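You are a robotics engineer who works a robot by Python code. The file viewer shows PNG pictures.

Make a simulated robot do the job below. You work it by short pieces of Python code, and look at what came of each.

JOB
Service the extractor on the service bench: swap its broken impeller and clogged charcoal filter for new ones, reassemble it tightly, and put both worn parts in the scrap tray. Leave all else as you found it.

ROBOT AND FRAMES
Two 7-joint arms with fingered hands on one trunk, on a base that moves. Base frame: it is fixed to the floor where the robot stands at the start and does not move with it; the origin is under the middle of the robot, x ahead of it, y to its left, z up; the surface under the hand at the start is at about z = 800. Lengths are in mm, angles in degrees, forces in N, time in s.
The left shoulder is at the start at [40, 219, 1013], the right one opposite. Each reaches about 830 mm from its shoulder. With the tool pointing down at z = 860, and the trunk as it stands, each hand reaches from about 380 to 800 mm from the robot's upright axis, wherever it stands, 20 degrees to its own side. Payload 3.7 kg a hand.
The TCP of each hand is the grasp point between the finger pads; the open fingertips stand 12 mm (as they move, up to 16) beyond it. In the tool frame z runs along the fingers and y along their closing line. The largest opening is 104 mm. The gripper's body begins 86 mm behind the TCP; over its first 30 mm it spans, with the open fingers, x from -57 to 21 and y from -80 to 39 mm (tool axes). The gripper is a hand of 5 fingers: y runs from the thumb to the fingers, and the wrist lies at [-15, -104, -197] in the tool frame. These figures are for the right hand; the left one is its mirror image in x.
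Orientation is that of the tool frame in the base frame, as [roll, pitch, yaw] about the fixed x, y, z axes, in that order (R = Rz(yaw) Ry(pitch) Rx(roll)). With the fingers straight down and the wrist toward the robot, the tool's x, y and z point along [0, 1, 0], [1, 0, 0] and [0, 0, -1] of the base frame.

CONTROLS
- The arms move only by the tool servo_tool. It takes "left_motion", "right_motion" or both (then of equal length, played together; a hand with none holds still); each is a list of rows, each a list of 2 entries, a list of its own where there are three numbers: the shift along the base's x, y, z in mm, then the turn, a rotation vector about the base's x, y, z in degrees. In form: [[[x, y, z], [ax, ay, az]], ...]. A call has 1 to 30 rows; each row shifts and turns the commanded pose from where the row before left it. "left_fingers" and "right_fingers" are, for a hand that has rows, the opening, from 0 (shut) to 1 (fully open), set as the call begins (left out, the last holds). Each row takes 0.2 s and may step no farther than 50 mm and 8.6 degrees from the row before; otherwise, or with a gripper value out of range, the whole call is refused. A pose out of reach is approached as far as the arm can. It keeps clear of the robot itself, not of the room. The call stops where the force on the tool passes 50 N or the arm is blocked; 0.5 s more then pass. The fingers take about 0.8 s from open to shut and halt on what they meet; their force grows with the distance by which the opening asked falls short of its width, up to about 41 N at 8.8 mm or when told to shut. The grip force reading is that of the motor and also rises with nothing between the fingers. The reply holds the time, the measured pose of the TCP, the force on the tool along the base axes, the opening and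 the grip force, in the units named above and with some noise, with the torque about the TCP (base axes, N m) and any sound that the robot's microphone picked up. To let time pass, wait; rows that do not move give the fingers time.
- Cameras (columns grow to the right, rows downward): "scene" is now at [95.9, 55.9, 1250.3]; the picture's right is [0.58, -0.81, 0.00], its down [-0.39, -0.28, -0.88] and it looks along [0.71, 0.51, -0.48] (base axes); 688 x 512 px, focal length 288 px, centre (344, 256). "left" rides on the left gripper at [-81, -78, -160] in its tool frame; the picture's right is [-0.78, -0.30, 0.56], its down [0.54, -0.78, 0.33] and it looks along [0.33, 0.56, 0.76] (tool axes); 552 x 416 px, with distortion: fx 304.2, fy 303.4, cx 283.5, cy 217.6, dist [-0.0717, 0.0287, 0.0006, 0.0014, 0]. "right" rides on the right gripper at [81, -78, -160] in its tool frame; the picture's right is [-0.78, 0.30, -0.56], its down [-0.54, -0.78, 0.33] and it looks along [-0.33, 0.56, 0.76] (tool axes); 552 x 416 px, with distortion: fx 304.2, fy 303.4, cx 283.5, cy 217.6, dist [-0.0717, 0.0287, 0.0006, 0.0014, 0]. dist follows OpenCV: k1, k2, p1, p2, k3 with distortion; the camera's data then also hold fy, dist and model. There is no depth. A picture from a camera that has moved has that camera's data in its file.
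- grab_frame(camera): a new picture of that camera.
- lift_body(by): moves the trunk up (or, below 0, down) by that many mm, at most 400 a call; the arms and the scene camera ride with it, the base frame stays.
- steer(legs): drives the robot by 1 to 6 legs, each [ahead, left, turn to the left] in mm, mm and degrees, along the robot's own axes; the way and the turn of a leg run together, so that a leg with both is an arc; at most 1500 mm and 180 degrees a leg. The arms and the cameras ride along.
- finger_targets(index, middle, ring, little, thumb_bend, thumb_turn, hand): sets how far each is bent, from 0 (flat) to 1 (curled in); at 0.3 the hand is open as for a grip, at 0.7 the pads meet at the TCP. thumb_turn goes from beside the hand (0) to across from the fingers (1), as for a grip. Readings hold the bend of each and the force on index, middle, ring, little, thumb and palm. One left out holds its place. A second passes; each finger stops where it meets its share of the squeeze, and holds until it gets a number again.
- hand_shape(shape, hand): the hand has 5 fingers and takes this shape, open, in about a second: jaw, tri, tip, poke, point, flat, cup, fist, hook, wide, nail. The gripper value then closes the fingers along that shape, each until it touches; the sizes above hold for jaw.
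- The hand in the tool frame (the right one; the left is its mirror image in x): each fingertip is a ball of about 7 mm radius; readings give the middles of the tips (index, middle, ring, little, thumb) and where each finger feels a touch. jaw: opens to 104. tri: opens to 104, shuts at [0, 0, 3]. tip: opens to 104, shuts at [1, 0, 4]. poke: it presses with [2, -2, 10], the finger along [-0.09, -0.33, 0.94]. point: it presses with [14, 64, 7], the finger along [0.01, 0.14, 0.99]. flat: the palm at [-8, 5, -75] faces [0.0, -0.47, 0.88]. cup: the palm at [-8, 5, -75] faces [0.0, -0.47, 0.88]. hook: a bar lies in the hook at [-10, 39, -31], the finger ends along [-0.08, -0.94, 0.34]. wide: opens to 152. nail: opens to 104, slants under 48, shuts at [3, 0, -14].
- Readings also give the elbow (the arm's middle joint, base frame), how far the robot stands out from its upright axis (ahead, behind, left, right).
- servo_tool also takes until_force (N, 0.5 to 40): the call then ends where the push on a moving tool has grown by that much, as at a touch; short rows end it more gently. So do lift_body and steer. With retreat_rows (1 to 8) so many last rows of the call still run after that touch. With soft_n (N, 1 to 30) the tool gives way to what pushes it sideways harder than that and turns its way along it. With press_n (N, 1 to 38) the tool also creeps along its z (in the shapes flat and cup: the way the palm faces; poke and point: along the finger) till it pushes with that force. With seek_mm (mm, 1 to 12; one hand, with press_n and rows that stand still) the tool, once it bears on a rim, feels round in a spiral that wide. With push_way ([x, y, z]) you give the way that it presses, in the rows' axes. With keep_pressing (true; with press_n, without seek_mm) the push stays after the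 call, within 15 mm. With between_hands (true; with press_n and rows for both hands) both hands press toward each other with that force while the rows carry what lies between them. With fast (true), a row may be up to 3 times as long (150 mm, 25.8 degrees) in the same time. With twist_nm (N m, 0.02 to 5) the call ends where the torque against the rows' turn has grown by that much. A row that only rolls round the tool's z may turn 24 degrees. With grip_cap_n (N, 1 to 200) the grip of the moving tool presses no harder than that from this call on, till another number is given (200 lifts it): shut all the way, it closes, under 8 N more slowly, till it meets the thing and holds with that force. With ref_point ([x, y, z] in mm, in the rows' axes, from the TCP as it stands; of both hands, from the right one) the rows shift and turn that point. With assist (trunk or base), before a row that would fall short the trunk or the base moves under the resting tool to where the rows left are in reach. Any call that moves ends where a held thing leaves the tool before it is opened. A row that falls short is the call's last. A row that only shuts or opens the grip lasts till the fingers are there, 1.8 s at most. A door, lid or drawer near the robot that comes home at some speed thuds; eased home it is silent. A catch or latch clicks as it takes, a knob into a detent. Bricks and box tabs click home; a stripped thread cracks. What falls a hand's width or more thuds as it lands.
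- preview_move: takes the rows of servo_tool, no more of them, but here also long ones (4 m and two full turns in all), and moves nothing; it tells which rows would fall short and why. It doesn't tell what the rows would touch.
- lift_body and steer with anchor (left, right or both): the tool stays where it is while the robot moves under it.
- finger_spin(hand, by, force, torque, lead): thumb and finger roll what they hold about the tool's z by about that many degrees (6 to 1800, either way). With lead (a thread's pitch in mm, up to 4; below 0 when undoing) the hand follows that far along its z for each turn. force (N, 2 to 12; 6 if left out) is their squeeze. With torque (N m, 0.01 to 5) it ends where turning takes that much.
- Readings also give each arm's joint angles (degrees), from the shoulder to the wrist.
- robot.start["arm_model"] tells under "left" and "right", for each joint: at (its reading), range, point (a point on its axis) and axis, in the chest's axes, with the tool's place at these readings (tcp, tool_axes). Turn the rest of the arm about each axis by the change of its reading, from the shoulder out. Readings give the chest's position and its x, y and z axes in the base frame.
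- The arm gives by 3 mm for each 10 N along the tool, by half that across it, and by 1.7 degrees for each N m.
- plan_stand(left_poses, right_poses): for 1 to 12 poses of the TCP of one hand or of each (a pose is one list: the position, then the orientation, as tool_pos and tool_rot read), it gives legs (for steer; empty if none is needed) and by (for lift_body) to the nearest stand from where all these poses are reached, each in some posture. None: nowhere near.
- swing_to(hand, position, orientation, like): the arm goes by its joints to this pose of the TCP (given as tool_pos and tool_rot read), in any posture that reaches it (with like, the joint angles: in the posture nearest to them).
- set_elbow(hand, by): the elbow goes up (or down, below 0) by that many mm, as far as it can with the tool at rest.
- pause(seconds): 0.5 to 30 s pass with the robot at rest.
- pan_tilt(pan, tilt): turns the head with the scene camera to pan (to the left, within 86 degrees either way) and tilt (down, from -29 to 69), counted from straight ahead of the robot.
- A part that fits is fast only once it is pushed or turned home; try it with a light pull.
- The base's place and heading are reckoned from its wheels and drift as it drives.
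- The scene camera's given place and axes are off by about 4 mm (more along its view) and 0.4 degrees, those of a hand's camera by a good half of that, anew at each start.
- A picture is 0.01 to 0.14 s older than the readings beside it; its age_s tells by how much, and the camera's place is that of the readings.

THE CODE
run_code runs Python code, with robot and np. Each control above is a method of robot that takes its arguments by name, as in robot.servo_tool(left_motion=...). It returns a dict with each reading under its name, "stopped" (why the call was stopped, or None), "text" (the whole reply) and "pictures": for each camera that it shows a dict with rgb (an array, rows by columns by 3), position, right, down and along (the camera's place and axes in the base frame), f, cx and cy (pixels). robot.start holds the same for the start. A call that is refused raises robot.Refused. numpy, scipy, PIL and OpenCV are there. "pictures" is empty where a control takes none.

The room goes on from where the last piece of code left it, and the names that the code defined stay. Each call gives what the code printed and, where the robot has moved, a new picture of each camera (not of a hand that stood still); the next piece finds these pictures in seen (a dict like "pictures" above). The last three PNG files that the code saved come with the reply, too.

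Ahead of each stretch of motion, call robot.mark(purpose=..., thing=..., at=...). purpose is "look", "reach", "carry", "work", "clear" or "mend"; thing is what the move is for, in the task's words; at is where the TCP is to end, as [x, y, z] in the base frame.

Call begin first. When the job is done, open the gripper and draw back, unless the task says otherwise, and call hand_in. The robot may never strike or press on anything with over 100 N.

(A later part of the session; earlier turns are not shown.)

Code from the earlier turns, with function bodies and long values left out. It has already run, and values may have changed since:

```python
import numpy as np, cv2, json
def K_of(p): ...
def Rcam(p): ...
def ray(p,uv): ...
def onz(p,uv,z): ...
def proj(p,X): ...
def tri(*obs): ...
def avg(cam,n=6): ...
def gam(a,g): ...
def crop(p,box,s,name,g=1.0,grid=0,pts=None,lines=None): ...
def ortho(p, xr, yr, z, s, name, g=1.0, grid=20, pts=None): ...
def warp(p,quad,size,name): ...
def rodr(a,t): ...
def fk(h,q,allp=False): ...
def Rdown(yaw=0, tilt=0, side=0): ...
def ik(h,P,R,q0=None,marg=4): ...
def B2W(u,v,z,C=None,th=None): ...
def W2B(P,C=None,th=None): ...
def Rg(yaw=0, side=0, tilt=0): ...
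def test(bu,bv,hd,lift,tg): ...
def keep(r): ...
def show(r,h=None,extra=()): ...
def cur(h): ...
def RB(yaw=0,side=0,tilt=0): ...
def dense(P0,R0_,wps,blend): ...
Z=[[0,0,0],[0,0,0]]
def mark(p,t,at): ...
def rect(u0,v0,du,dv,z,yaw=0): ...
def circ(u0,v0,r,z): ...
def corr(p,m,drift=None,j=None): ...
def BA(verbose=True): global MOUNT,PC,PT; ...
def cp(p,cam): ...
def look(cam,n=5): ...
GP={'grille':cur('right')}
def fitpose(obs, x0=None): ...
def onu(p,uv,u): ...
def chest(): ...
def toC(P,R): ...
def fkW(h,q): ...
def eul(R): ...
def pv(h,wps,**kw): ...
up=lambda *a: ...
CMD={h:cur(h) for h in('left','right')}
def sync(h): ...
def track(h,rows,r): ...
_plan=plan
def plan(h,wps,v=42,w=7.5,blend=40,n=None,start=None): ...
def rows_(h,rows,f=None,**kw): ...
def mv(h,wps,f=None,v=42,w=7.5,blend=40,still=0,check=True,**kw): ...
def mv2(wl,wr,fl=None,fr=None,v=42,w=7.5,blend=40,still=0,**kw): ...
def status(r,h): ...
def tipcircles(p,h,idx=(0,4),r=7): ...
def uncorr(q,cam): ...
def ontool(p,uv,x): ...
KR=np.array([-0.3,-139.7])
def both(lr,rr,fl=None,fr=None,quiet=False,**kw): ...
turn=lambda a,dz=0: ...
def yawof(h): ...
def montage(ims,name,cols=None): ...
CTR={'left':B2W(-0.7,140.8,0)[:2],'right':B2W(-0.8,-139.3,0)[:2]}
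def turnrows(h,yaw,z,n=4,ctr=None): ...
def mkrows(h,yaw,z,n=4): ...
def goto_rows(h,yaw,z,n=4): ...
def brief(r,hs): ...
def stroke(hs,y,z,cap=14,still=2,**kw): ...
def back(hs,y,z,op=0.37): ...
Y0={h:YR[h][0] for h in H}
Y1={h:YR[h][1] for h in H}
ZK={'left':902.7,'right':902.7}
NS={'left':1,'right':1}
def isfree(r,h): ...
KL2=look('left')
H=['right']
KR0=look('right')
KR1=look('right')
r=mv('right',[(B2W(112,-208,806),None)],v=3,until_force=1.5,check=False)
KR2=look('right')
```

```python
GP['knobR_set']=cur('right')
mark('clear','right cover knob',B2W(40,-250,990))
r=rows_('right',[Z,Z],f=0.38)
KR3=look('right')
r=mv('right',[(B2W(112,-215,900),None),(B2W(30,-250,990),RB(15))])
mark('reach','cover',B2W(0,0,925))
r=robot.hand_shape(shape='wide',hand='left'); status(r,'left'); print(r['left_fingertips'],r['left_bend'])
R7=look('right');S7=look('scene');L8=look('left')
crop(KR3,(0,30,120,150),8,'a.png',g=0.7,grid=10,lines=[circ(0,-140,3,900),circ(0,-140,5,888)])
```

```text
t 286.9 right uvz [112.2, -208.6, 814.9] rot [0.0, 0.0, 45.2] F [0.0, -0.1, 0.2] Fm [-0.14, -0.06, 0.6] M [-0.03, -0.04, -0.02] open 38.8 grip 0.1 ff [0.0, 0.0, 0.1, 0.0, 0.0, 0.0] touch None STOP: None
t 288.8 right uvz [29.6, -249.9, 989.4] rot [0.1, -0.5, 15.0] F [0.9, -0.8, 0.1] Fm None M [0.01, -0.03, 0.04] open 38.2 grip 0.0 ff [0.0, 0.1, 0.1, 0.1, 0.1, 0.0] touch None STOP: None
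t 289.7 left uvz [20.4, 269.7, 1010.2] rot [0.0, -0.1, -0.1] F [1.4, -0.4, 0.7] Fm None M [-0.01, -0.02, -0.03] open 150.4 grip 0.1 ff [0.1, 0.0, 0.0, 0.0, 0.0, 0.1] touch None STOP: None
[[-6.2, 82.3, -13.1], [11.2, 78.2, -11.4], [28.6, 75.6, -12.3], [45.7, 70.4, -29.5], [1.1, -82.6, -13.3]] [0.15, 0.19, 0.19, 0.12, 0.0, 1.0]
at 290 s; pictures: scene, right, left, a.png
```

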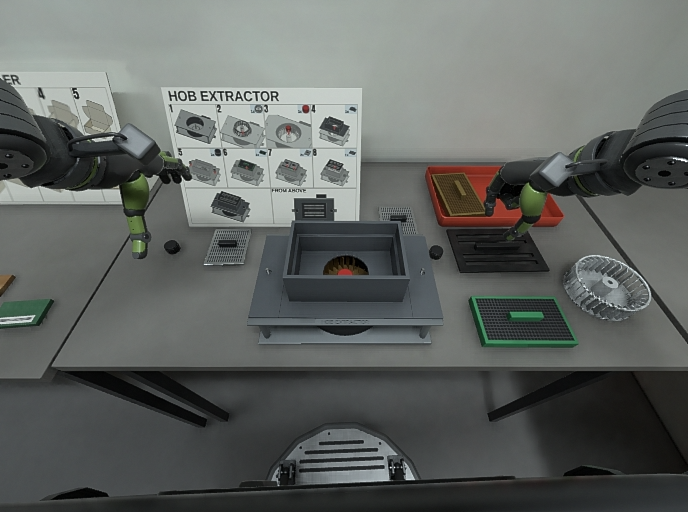

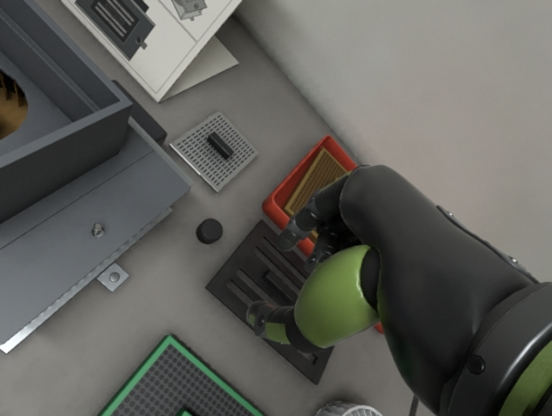

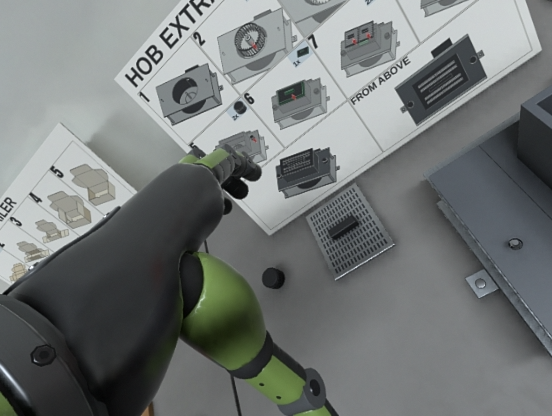

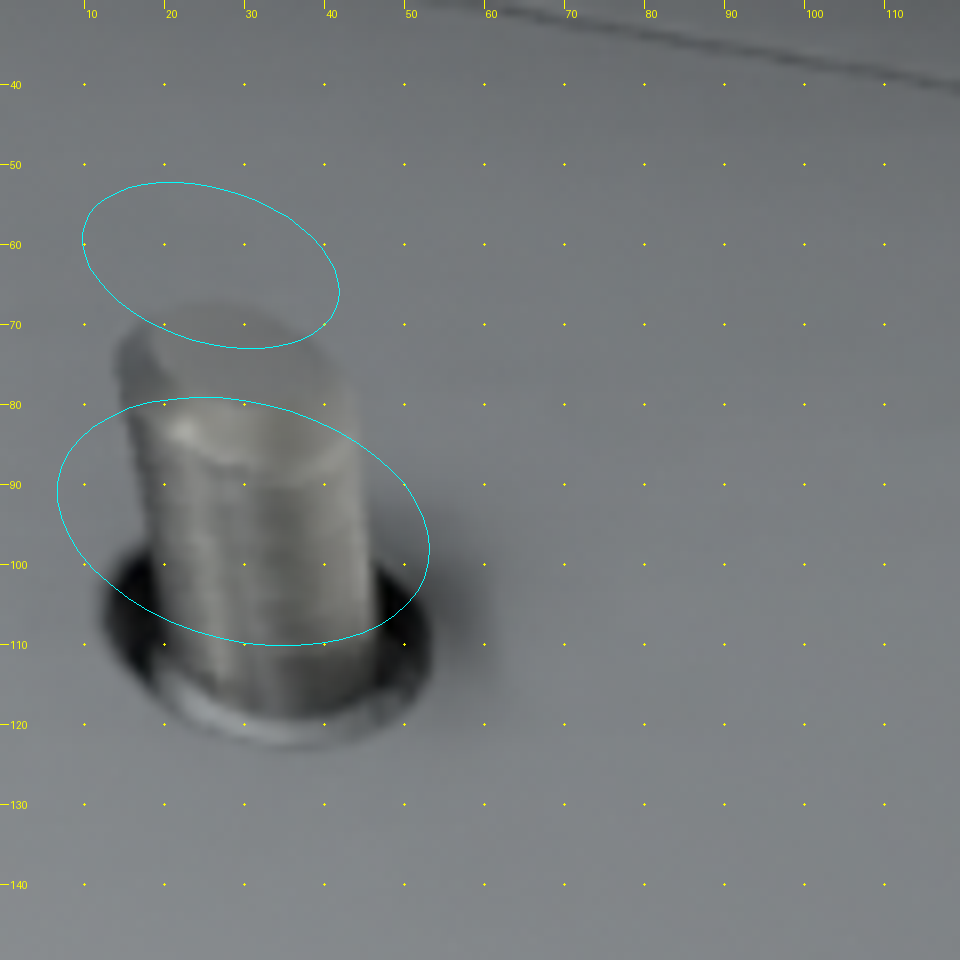

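```python
def prev2(wl,wr,**kw):
    n=max(len(plan('left',wl,**kw)),len(plan('right',wr,**kw)))
    print(n,robot.preview_move(left_motion=plan('left',wl,n=n,**kw),right_motion=plan('right',wr,n=n,**kw))['text'].split('\n')[0])
def pair(u,v,z): return (B2W(u,v+92.5,z),RB(-90)),(B2W(u,v-92.5,z),RB(90))
seq=[pair(0,0,1000),pair(0,0,948),pair(0,0,985),pair(-30,352,985),pair(-30,352,863)]
prev2([s[0] for s in seq],[s[1] for s in seq],v=60,w=12,blend=5)
```

```text
18 every row is in reach
at 290 s; pictures: scene
```

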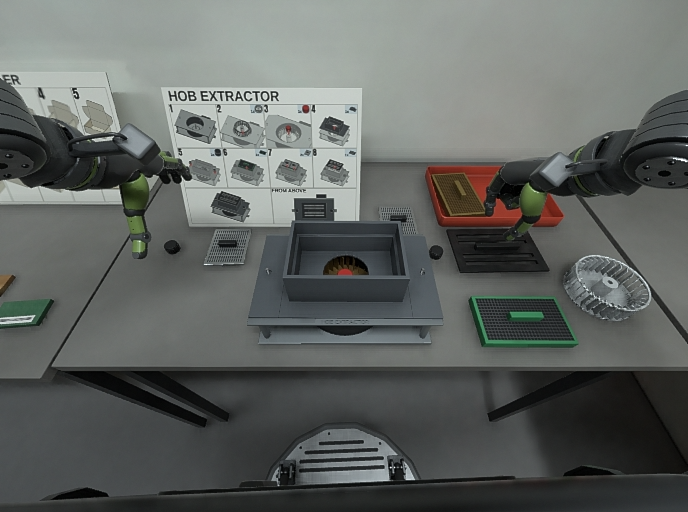

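```python
r=robot.hand_shape(shape='tri',hand='left'); keep(r)
r=robot.hand_shape(shape='tri',hand='right'); keep(r)
mark('reach','cover',B2W(0,92.5,950))
a,b=pair(0,0,1005),pair(0,0,978)
r=mv2([a[0],b[0]],[a[1],b[1]],fl=0.24,fr=0.24,blend=15)
L9=look('left');R8=look('right')
ln=[rect(0,0,122,191,958),rect(0,0,110,179,958),circ(0,140,4.5,887),circ(0,-140,4.5,887)]
montage([crop(L9,(220,150,460,416),3,None,g=0.6,grid=20,lines=ln),crop(R8,(100,150,340,416),3,None,g=0.6,grid=20,lines=ln)],'a.png')
```

```text
t 295.1 left uvz [-1.0, 92.6, 977.6] rot [-0.1, 0.2, -89.8] F [0.9, -0.2, -0.2] Fm None M [0.02, -0.04, 0.02] open 24.9 grip 0.0 ff [0.0, 0.1, 0.0, 0.1, 0.0, 0.0] touch None STOP: None
t 295.1 right uvz [-0.9, -92.3, 977.7] rot [0.2, 0.2, 89.9] F [-0.2, 0.5, -0.6] Fm None M [0.02, -0.02, -0.02] open 26.1 grip 0.0 ff [0.1, 0.0, 0.0, 0.0, 0.0, 0.0] touch None STOP: None
at 295 s; pictures: scene, right, left, a.png
```

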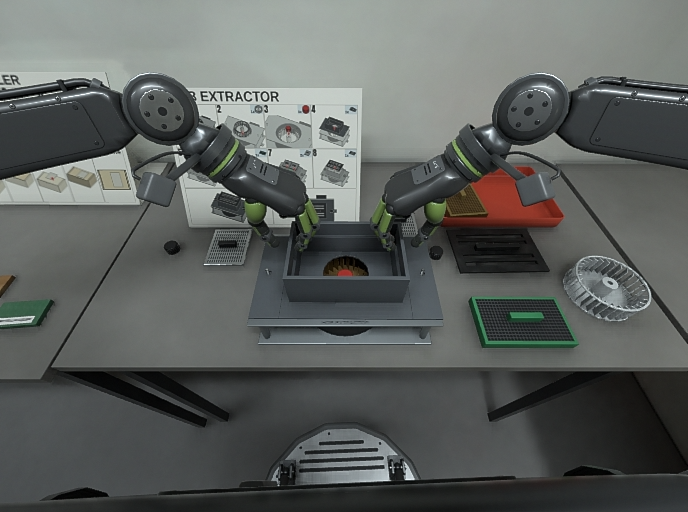

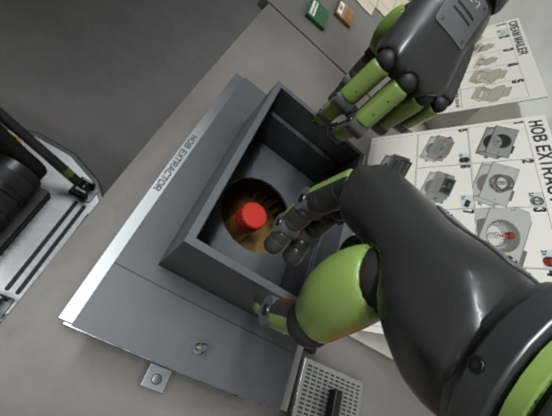

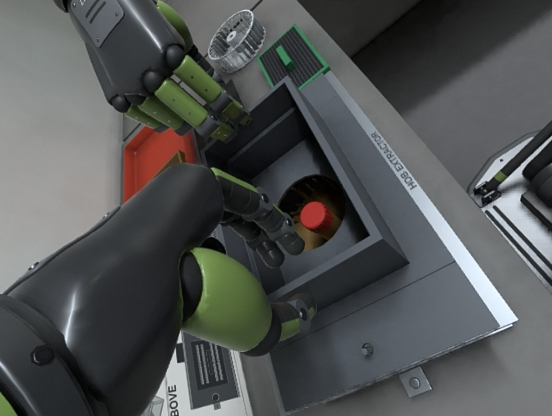

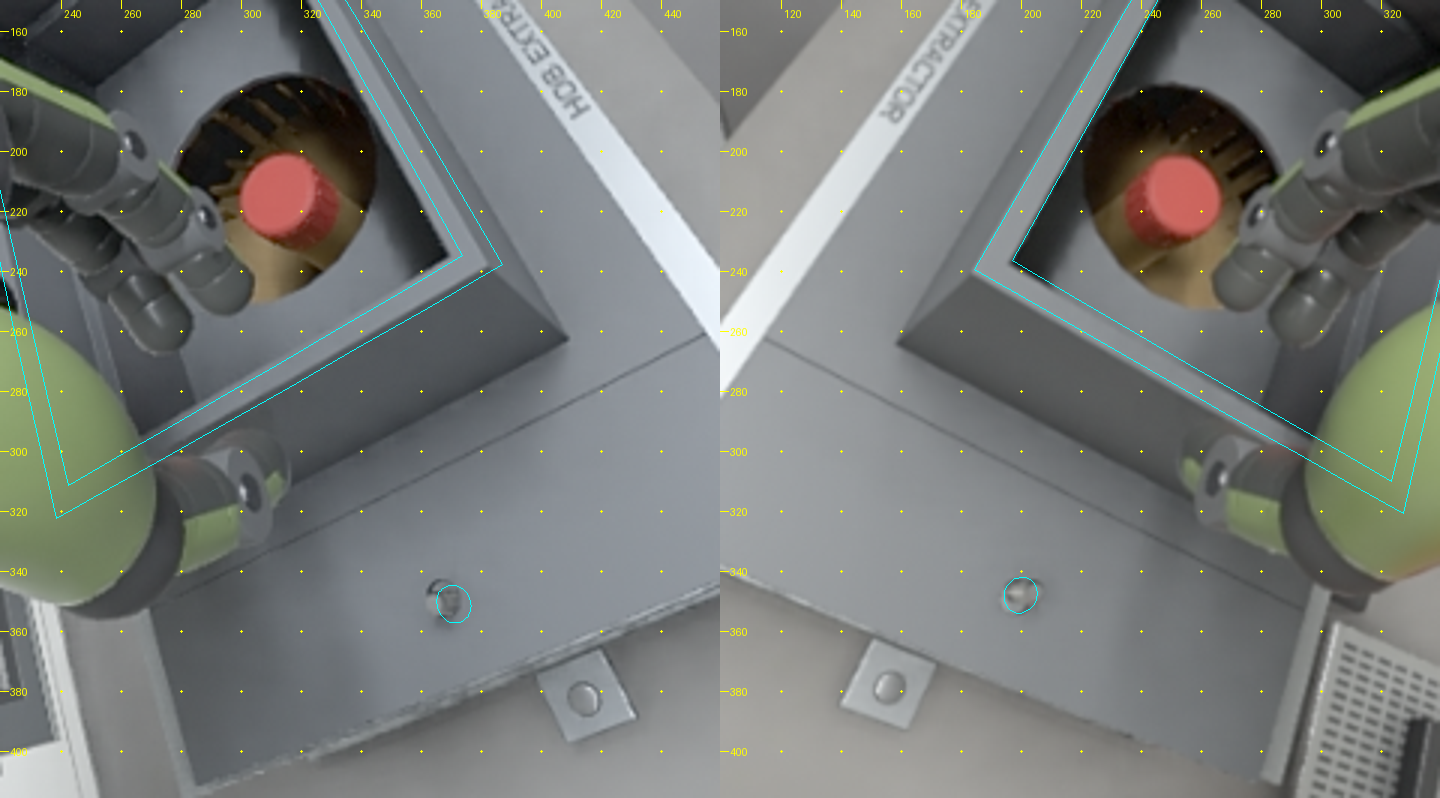

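```python
b=pair(0,0,949)
r=mv2([b[0]],[b[1]],v=12,until_force=4)
r=both([Z,Z],[Z,Z],0,0,grip_cap_n=30)
GP['coverL']=cur('left');GP['coverR']=cur('right'); CVCMD={h:CMD[h] for h in CMD}
CL0=look('left');CR0=look('right');CS0=look('scene')
mark('carry','cover',B2W(-30,352+92.5,863))
rows=up(2,4,6,8,8,4)+[Z,Z]
r=both(rows,rows)
CL1=look('left');CR1=look('right')
```

```text
t 296.8 left uvz [-1.1, 92.1, 948.6] rot [-0.0, 0.2, -89.9] F [0.3, -0.8, 0.4] Fm None M [-0.01, 0.01, 0.01] open 24.9 grip 0.2 ff [0.0, 0.0, 0.0, 0.1, 0.0, 0.0] touch None STOP: None
t 296.8 right uvz [0.1, -92.5, 948.6] rot [0.2, 0.2, 89.8] F [0.5, -0.2, -0.1] Fm None M [0.03, -0.02, 0.01] open 26.1 grip 0.2 ff [0.0, 0.1, 0.1, 0.0, 0.0, 0.1] touch None STOP: None
t 299.3 left uvz [-0.9, 92.3, 948.6] rot [-0.0, 0.1, -89.9] F [-0.3, 0.7, -0.3] Fm [0.07, 0.02, 0.19] M [-0.05, 0.03, -0.01] open 0.1 grip 29.6 ff [14.6, 14.6, 0.0, 0.0, 29.9, 0.0] touch [[-9.3, 3.0, 4.1], [8.0, 3.1, 4.0], None, None, [0.3, -3.6, 2.7]] STOP: None
t 299.3 right uvz [0.2, -92.9, 948.3] rot [0.2, 0.1, 89.8] F [-0.5, -0.8, -1.9] Fm [0.02, -0.57, 0.0] M [0.07, -0.01, 0.01] open 1.6 grip 29.7 ff [13.1, 13.4, 0.0, 0.0, 26.8, 0.0] touch [[6.9, 1.2, 4.0], [-8.7, 1.9, 3.0], None, None, [-0.2, -4.0, 1.8]] STOP: None
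t 301.6 left uvz [-0.0, 92.5, 980.5] rot [-0.1, -0.1, -90.2] F [-0.6, -0.2, -3.0] Fm [0.32, 0.21, -2.75] M [-0.02, 0.01, 0.0] open 0.1 grip 29.9 ff [14.7, 14.1, 0.0, 0.0, 29.2, 0.1] touch [[-9.0, 2.7, 5.3], [7.8, 2.2, 4.5], None, None, [0.0, -3.1, 3.0]] STOP: None
t 301.6 right uvz [0.7, -93.7, 981.8] rot [0.2, 0.1, 89.8] F [0.6, 1.1, -3.0] Fm [0.07, 0.02, -3.19] M [0.01, -0.01, 0.0] open 1.5 grip 30.1 ff [12.9, 13.9, 0.0, 0.1, 27.0, 0.0] touch [[6.8, 2.0, 3.9], [-8.0, 2.4, 2.8], None, None, [-0.3, -3.3, 2.6]] STOP: None
at 302 s; pictures: scene, right, left
```

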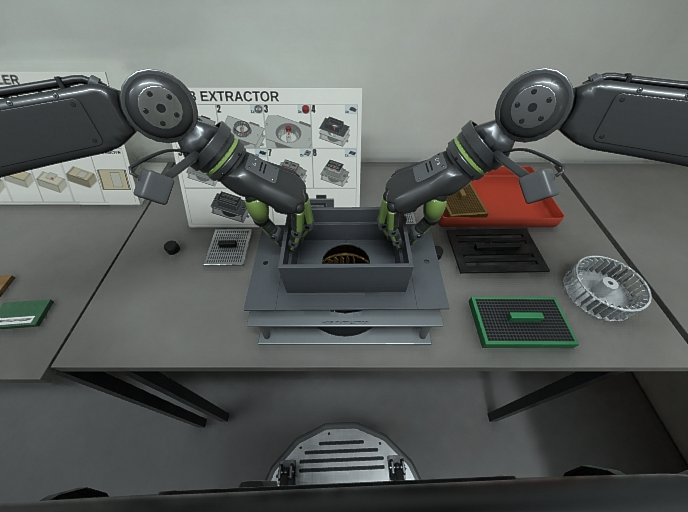

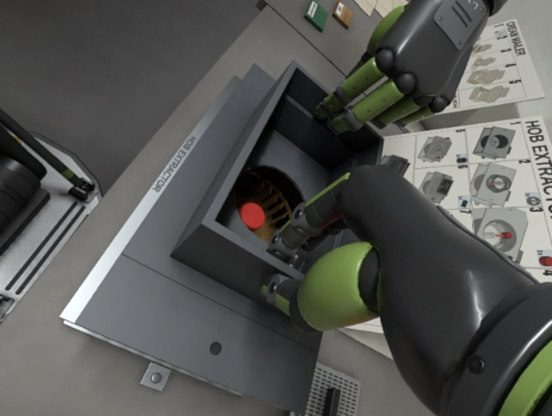

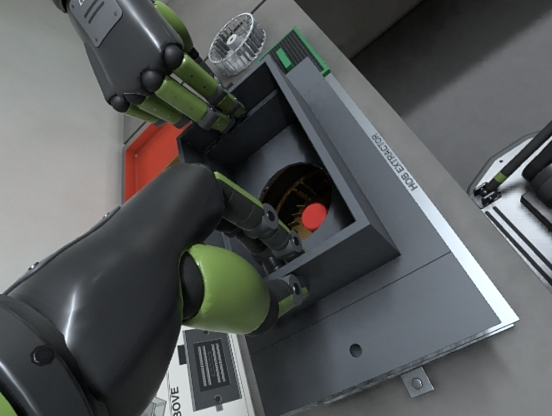

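```python
def pairrows(wps,**kw):
    # wps: shifts (du,dv,dz) from the present place, cumulative; same rows for both hands
    P0=np.zeros(3); o=B2W(0,0,0)
    return _plan('left',[(B2W(*w)-o,None) for w in wps],start=(P0,np.eye(3)),**kw)
def pmv(wps,still=0,v=28,blend=30,**kw):
    rows=pairrows(wps,v=v,blend=blend)+[Z]*still
    t=robot.preview_move(left_motion=rows,right_motion=rows)['text']
    if not t.startswith('every row'): print(t); raise RuntimeError('short')
    return both(rows,rows,**kw)
r=pmv([(-8,100,6),(-30,352,6),(-30,352,-104)],blend=25)
S8=look('scene')
```

```text
t 305.7 left uvz [-30.9, 445.9, 877.1] rot [-0.1, -0.2, -90.2] F [-0.8, -2.1, -1.7] Fm None M [-0.04, -0.01, -0.01] open 0.1 grip 30.2 ff [15.9, 13.9, 0.0, 0.0, 27.7, 0.0] touch [[-9.4, 2.8, 5.0], [10.9, 3.3, 4.7], None, None, [0.5, -3.4, 2.8]] STOP: None
t 305.7 right uvz [-30.5, 261.0, 876.3] rot [-0.1, -0.0, 90.0] F [-0.2, 1.6, -3.6] Fm None M [0.04, 0.02, 0.07] open 0.2 grip 30.1 ff [14.1, 14.1, 0.1, 0.1, 26.2, 0.0] touch [[7.8, 1.5, 3.4], [-9.2, 1.8, 3.3], None, None, [1.0, -4.5, 2.2]] STOP: None
at 306 s; pictures: scene, right, left
```

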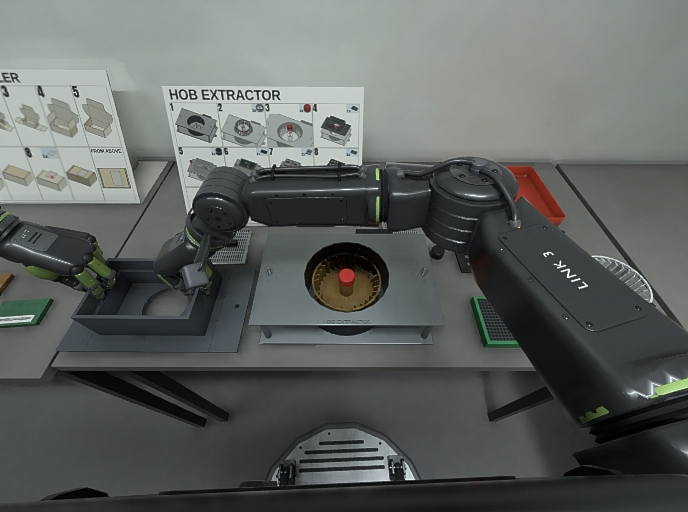

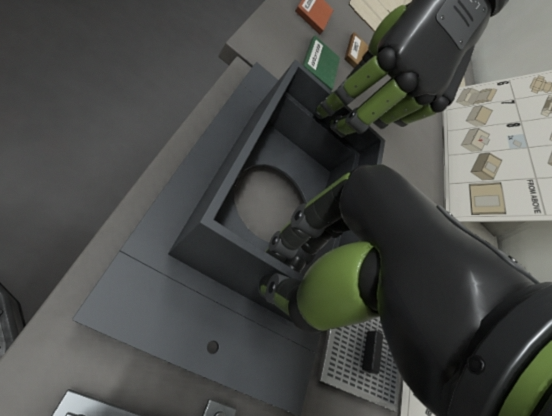

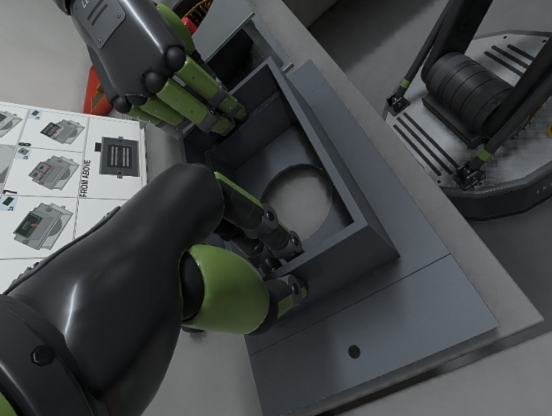

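```python
r=pmv([(0,0,-20)],v=4,until_force=4)
r=both([Z,Z],[Z,Z])
S9=look('scene')
crop(S9,(290,225,410,335),10,'a.png',g=0.7,grid=10,lines=[circ(0,0,14,875),circ(0,0,75,884)])
```

```text
t 307.4 left uvz [-31.5, 445.1, 863.4] rot [-0.1, -0.2, -90.2] F [-0.2, -1.4, -1.9] Fm None M [-0.04, 0.01, -0.01] open 0.1 grip 29.7 ff [15.6, 13.2, 0.0, 0.1, 28.4, 0.0] touch [[-8.5, 3.3, 5.4], [11.4, 3.3, 4.3], None, None, [-0.1, -2.8, 2.4]] STOP: stopped in row 6 (left hand): the force on the tool changed by as much as was asked; the commanded pose now lies on the row's line, as far along as the tool got
t 307.4 right uvz [-29.1, 262.1, 863.7] rot [-0.1, -0.0, 90.0] F [0.2, 0.2, -3.1] Fm None M [0.09, 0.04, 0.04] open 0.3 grip 30.3 ff [14.1, 13.6, 0.0, 0.0, 27.0, 0.0] touch [[7.3, 2.3, 4.1], [-9.1, 2.1, 3.0], None, None, [0.1, -4.3, 1.9]] STOP: stopped in row 6 (left hand): the force on the tool changed by as much as was asked; the commanded pose now lies on the row's line, as far along as the tool got
t 308.9 left uvz [-31.6, 444.6, 864.9] rot [-0.1, -0.2, -90.2] F [-0.8, -0.7, -3.1] Fm [-0.13, -0.79, -2.18] M [-0.06, -0.02, 0.01] open 0.1 grip 30.1 ff [15.8, 13.1, 0.0, 0.0, 28.0, 0.0] touch [[-9.3, 1.9, 5.3], [10.9, 3.5, 4.6], None, None, [0.5, -3.2, 3.2]] STOP: None
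t 308.9 right uvz [-29.9, 259.0, 862.5] rot [-0.1, -0.1, 89.9] F [1.0, 1.4, -2.3] Fm [0.07, 0.64, -3.21] M [0.05, 0.04, -0.07] open 0.2 grip 29.9 ff [13.2, 13.7, 0.1, 0.0, 26.0, 0.0] touch [[11.2, 1.5, 3.4], [-9.0, 2.1, 3.1], None, None, [-1.3, -3.6, 1.9]] STOP: None
at 309 s; pictures: scene, right, left, a.png
```

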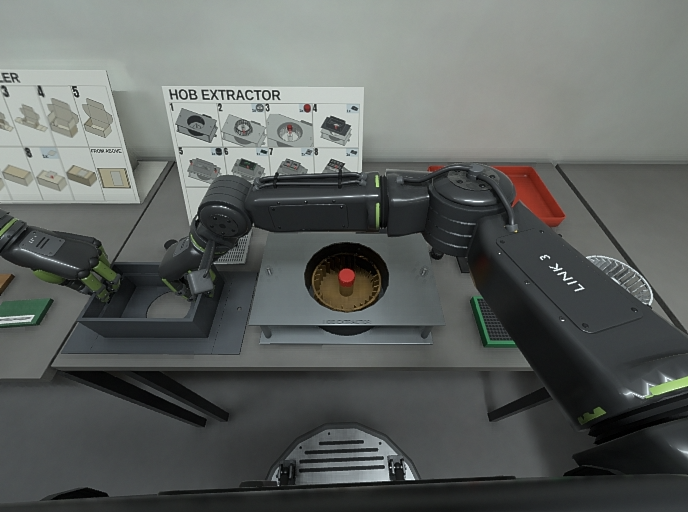

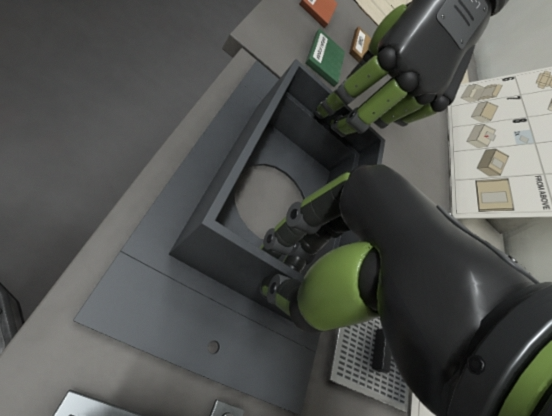

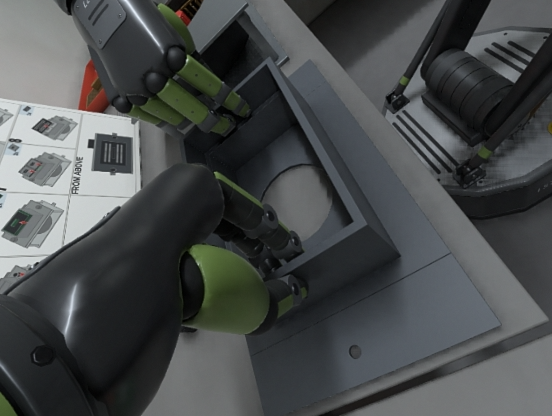

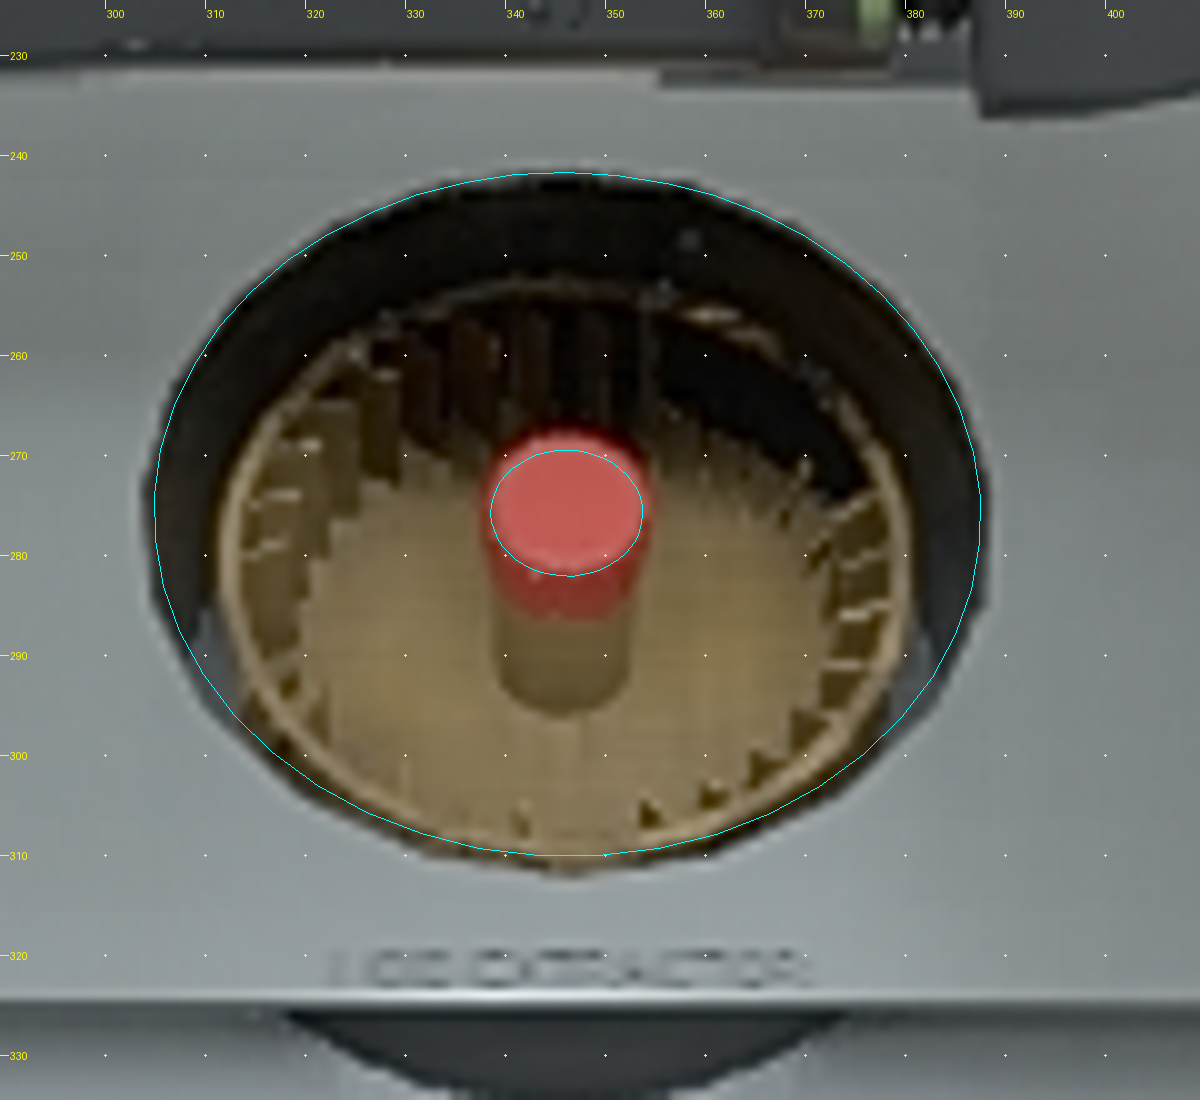

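```python
rows=up(-1.2,-1)+[Z,Z]
r=both(rows,rows)
if r['left_mean force'][2]+r['right_mean force'][2]<-2.5:
    rows=up(-1.2)+[Z,Z]; r=both(rows,rows)
GP['coverL_set']=cur('left');GP['coverR_set']=cur('right'); CVSET={h:CMD[h] for h in CMD}
CL2=look('left');CR2=look('right')
if r['left_mean force'][2]+r['right_mean force'][2]>-2.5:
    mark('clear','cover',B2W(-30,445,960))
    r=both([Z,Z],[Z,Z],0.24,0.24)
    CL3=look('left');CR3=look('right')
```

```text
t 310.2 left uvz [-30.5, 443.3, 865.0] rot [-0.1, -0.2, -90.2] F [-0.6, 0.5, 1.2] Fm [-0.57, -0.19, 0.81] M [-0.05, 0.03, 0.0] open 0.1 grip 30.2 ff [16.9, 13.0, 0.0, 0.2, 29.8, 0.0] touch [[-8.0, 2.9, 4.3], [11.1, 3.3, 4.0], None, None, [0.5, -2.8, 2.7]] STOP: None
t 310.2 right uvz [-30.9, 260.3, 863.3] rot [-0.1, -0.0, 90.0] F [-0.1, -1.2, 0.3] Fm [1.47, 0.01, -0.31] M [0.01, 0.01, 0.01] open 0.8 grip 29.7 ff [11.2, 14.2, 0.0, 0.1, 26.4, 0.1] touch [[6.9, 2.8, 4.1], [-9.3, 2.6, 1.8], None, None, [-1.3, -4.1, 2.2]] STOP: None
t 311.9 left uvz [-30.8, 445.3, 862.2] rot [-0.1, -0.1, -90.2] F [0.2, -0.1, 0.0] Fm [0.17, -0.07, 0.49] M [0.0, 0.01, 0.04] open 23.2 grip 0.1 ff [0.1, 0.0, 0.0, 0.1, 0.0, 0.0] touch None STOP: None
t 311.9 right uvz [-30.3, 260.5, 862.7] rot [-0.1, -0.0, 90.0] F [0.1, 0.3, 0.6] Fm [0.32, 0.09, 0.39] M [0.03, -0.05, 0.01] open 27.8 grip 0.1 ff [0.0, 0.0, 0.0, 0.0, 0.1, 0.1] touch None STOP: None
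at 312 s; pictures: scene, right, left
```

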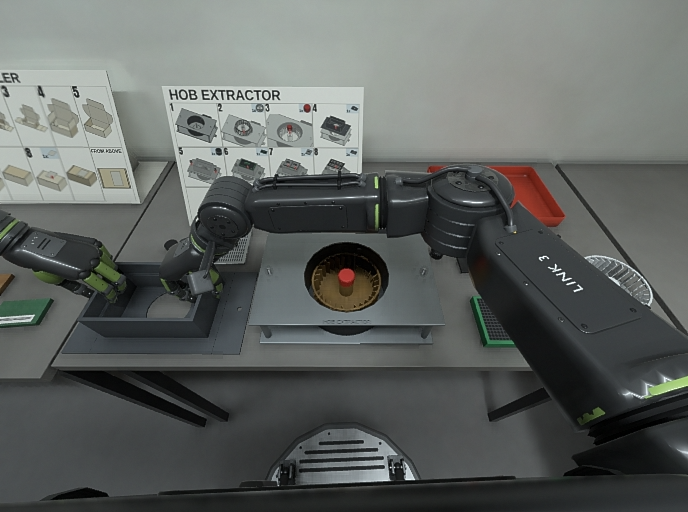

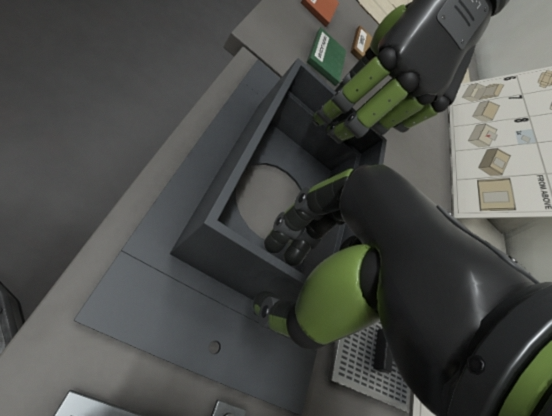

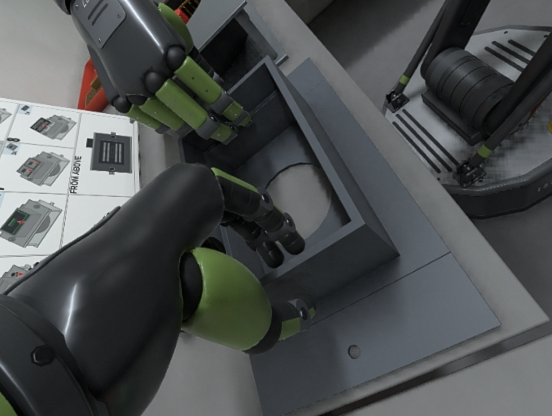

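```python
mark('reach','impeller nut',B2W(0,0,874))
r=mv2([(B2W(-30.5,444.5,940),RB(-90))],[(B2W(-30,260,945),RB(90)),(B2W(0,0,960),RB(-20)),(B2W(0,0,915),RB(-45))],fr=0.42,blend=25,w=8)
N0=look('right');S10=look('scene')
crop(N0,(120,150,380,400),5,'a.png',g=0.7,grid=10,lines=[circ(0,0,15,878),circ(0,0,15,860),circ(0,0,77,884),circ(0,0,65,866)])
```

```text
t 316.5 left uvz [-32.1, 444.1, 938.2] rot [0.0, -0.1, -89.8] F [0.2, -0.1, 0.3] Fm None M [0.02, -0.01, 0.03] open 23.2 grip 0.1 ff [0.0, 0.0, 0.1, 0.0, 0.1, 0.0] touch None STOP: None
t 316.5 right uvz [0.7, -1.0, 916.2] rot [0.0, -0.0, -45.2] F [-0.1, 0.0, 0.6] Fm None M [-0.03, 0.0, -0.01] open 44.0 grip 0.0 ff [0.0, 0.1, 0.0, 0.0, 0.1, 0.0] touch None STOP: None
at 317 s; pictures: scene, right, left, a.png
```

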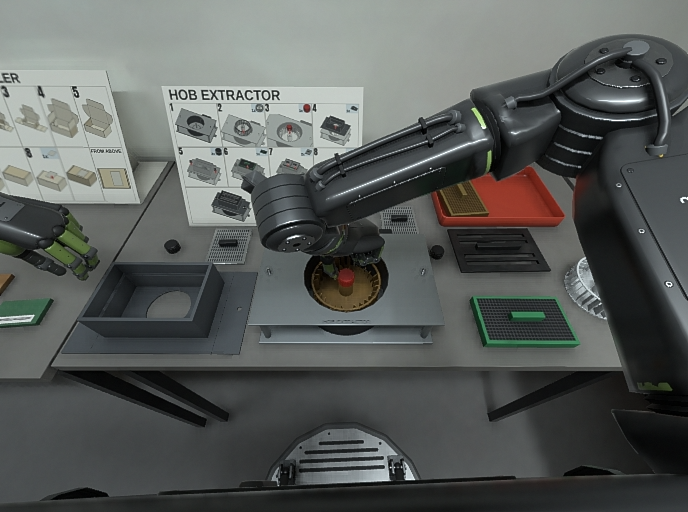

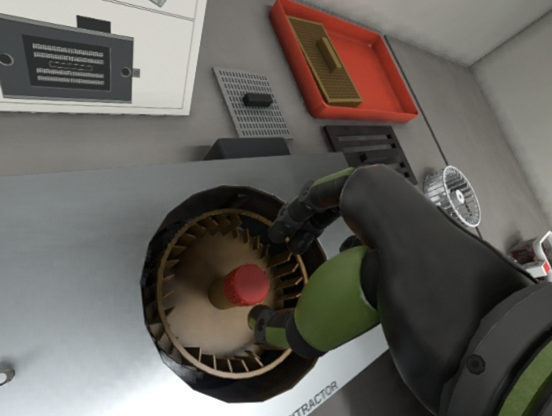

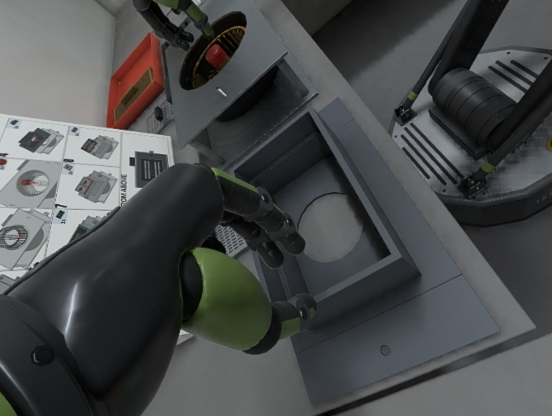

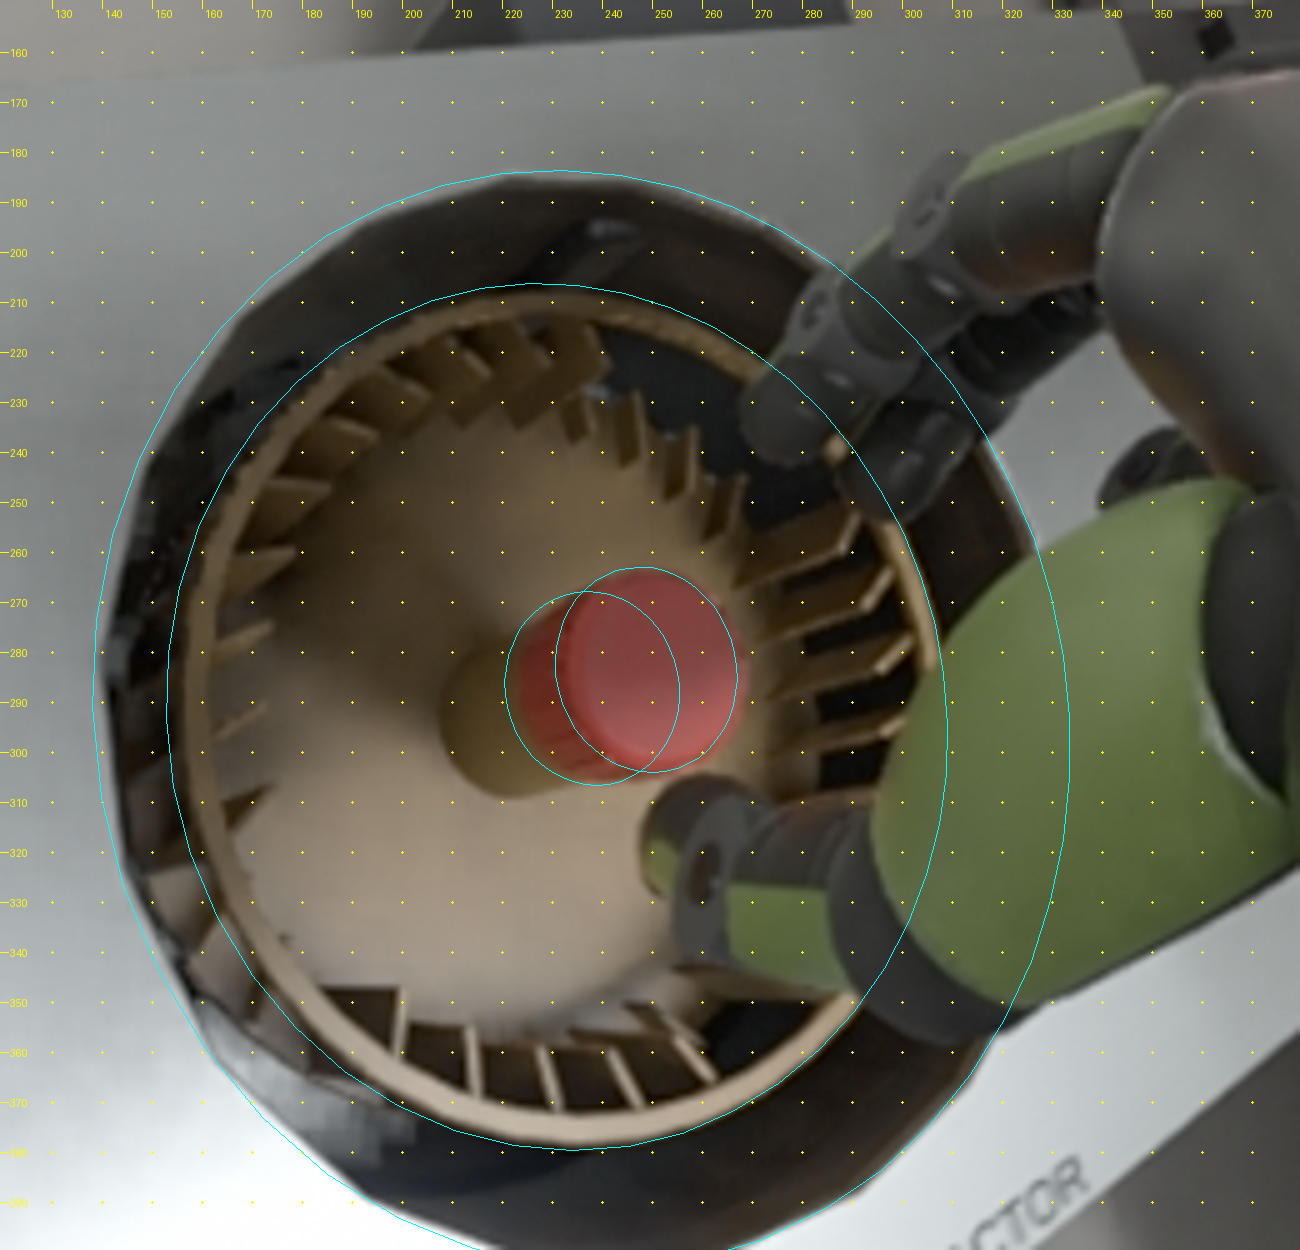

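```python
r=mv('right',[(B2W(0,-0.5,875),RB(-45))],v=14,until_force=4)
r=rows_('right',[Z,Z],f=0,grip_cap_n=18)
print(r['right_fingertips'])
mark('work','impeller nut',B2W(0,0,875))
S11=look('scene');N1=look('right')
r=rows_('right',[turn(2),turn(3),turn(5),turn(7),turn(8),turn(8),turn(8),turn(4)],twist_nm=0.25)
S12=look('scene');N2=look('right')
montage([ortho(p,(400,580),(310,490),866,3.8,None,g=0.7,grid=0) for p in (N1,N2)],'a.png')
```

```text
t 318.7 right uvz [0.3, -0.1, 874.3] rot [-0.1, -0.0, -45.0] F [0.1, -0.4, -0.7] Fm None M [-0.04, 0.03, 0.0] open 44.0 grip 0.0 ff [0.0, 0.0, 0.0, 0.0, 0.0, 0.1] touch None STOP: None
t 320.2 right uvz [0.1, -0.3, 874.0] rot [-0.1, -0.0, -45.0] F [0.1, -1.3, -0.7] Fm [0.04, -0.25, -0.01] M [0.03, 0.02, -0.02] open 23.6 grip 12.5 ff [5.8, 5.2, 0.0, 0.0, 10.5, 0.1] touch [[6.8, 13.6, 4.1], [-6.2, 12.1, 2.9], None, None, [0.3, -14.7, 1.4]] STOP: None
[[9.0, 16.7, 4.0], [-9.2, 16.5, 2.6], [-25.6, -7.0, -57.8], [-35.1, -7.8, -64.9], [0.0, -20.1, 1.3]]
t 322.2 right uvz [0.1, -1.6, 875.4] rot [-0.5, 0.2, 0.2] F [1.8, 1.0, 0.6] Fm None M [0.02, 0.01, -0.02] open 23.4 grip 13.3 ff [7.4, 6.3, 0.1, 0.1, 11.4, 0.0] touch [[6.6, 13.4, 3.6], [-5.8, 11.8, 3.1], None, None, [0.3, -14.6, 2.4]] STOP: None
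at 322 s; pictures: scene, right, a.png
```

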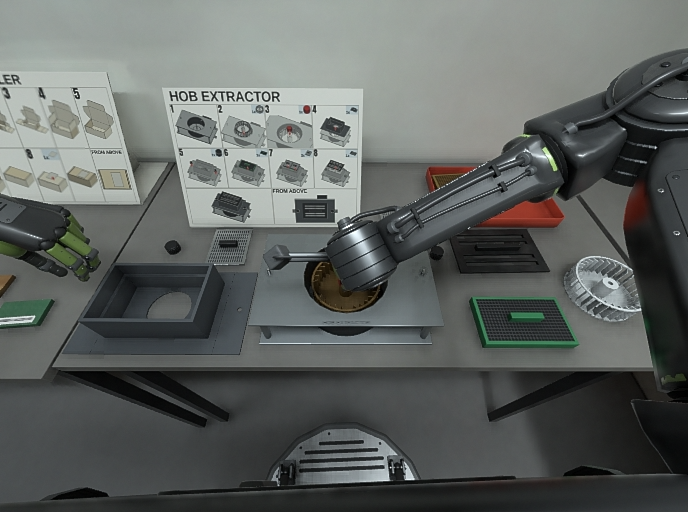

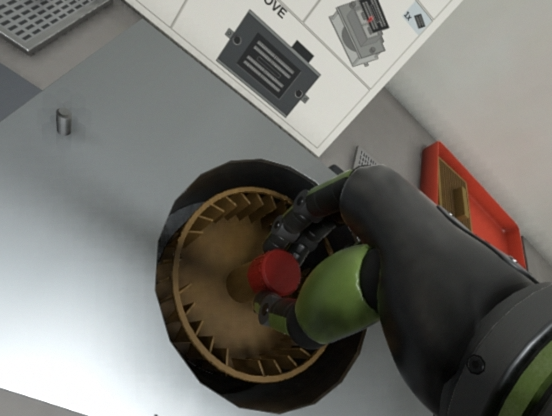

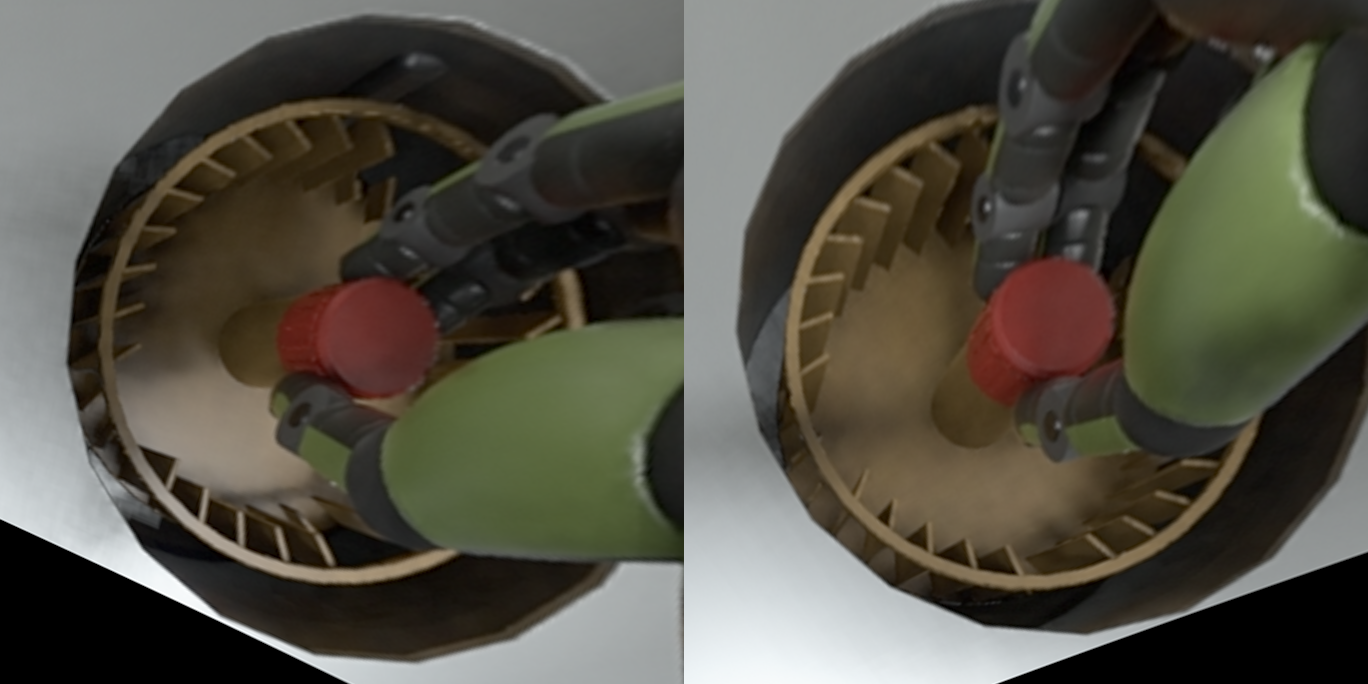

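```python
CTR['right']=B2W(0.2,-0.7,0)[:2]
def stroke(hs,y,z,cap=14,still=2,n=4,**kw):
    rr={h:[Z]+goto_rows(h,y[h],z[h],n)+[Z]*still for h in hs}
    r=both(rr.get('left'),rr.get('right'),0,0,quiet=True,grip_cap_n=cap,**kw); brief(r,hs); return r
def back(hs,y,z,op=0.37,n=4):
    rr={h:[Z]+goto_rows(h,y[h],z[h],n) for h in hs}
    r=both(rr.get('left'),rr.get('right'),op,op,quiet=True); return r
print(robot.preview_move(right_motion=[turn(20)]*6+[turn(-20)]*9)['text'].split('\n')[0])
zn=875.0
r=both(None,goto_rows('right',115,zn+2.0,6)+[Z,Z],quiet=True); brief(r,['right']); tot=160
for k in range(3):
    if r['stopped'] or isfree(r,'right'): break
    zn+=0.5
    r=back(['right'],{'right':-50},{'right':zn},op=0.42,n=8)
    r=stroke(['right'],{'right':115},{'right':zn+2.8},n=8); tot+=165
print(tot,zn)
N3=look('right')
crop(N3,(120,150,380,400),5,'a.png',g=0.7,grid=10,lines=[circ(0,0,15,879),circ(0,0,15,861)])
```

```text
every row is in reach
324.4 | r [0.2, 0.5, 876.4] yaw 115 F [0.62, 1.55, -2.38] Mz -0.02 op 19.5 tz [3.7, 4.1, 1.8]  
332.4 | r [-0.7, 0.4, 876.6] yaw 115 F [-0.08, 4.06, -0.33] Mz -0.07 op 19.4 tz [4.8, 5.0, 3.0]  
340.5 | r [-0.2, -0.7, 877.6] yaw 115 F [-0.41, 2.38, -2.88] Mz -0.03 op 19.4 tz [4.8, 4.1, 2.6]  
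348.3 | r [-2.0, 0.2, 879.1] yaw 115 F [-1.7, 1.81, -0.78] Mz -0.05 op 19.9 tz [4.6, 3.9, 2.7]  
655 876.5
at 348 s; pictures: scene, right, a.png
```

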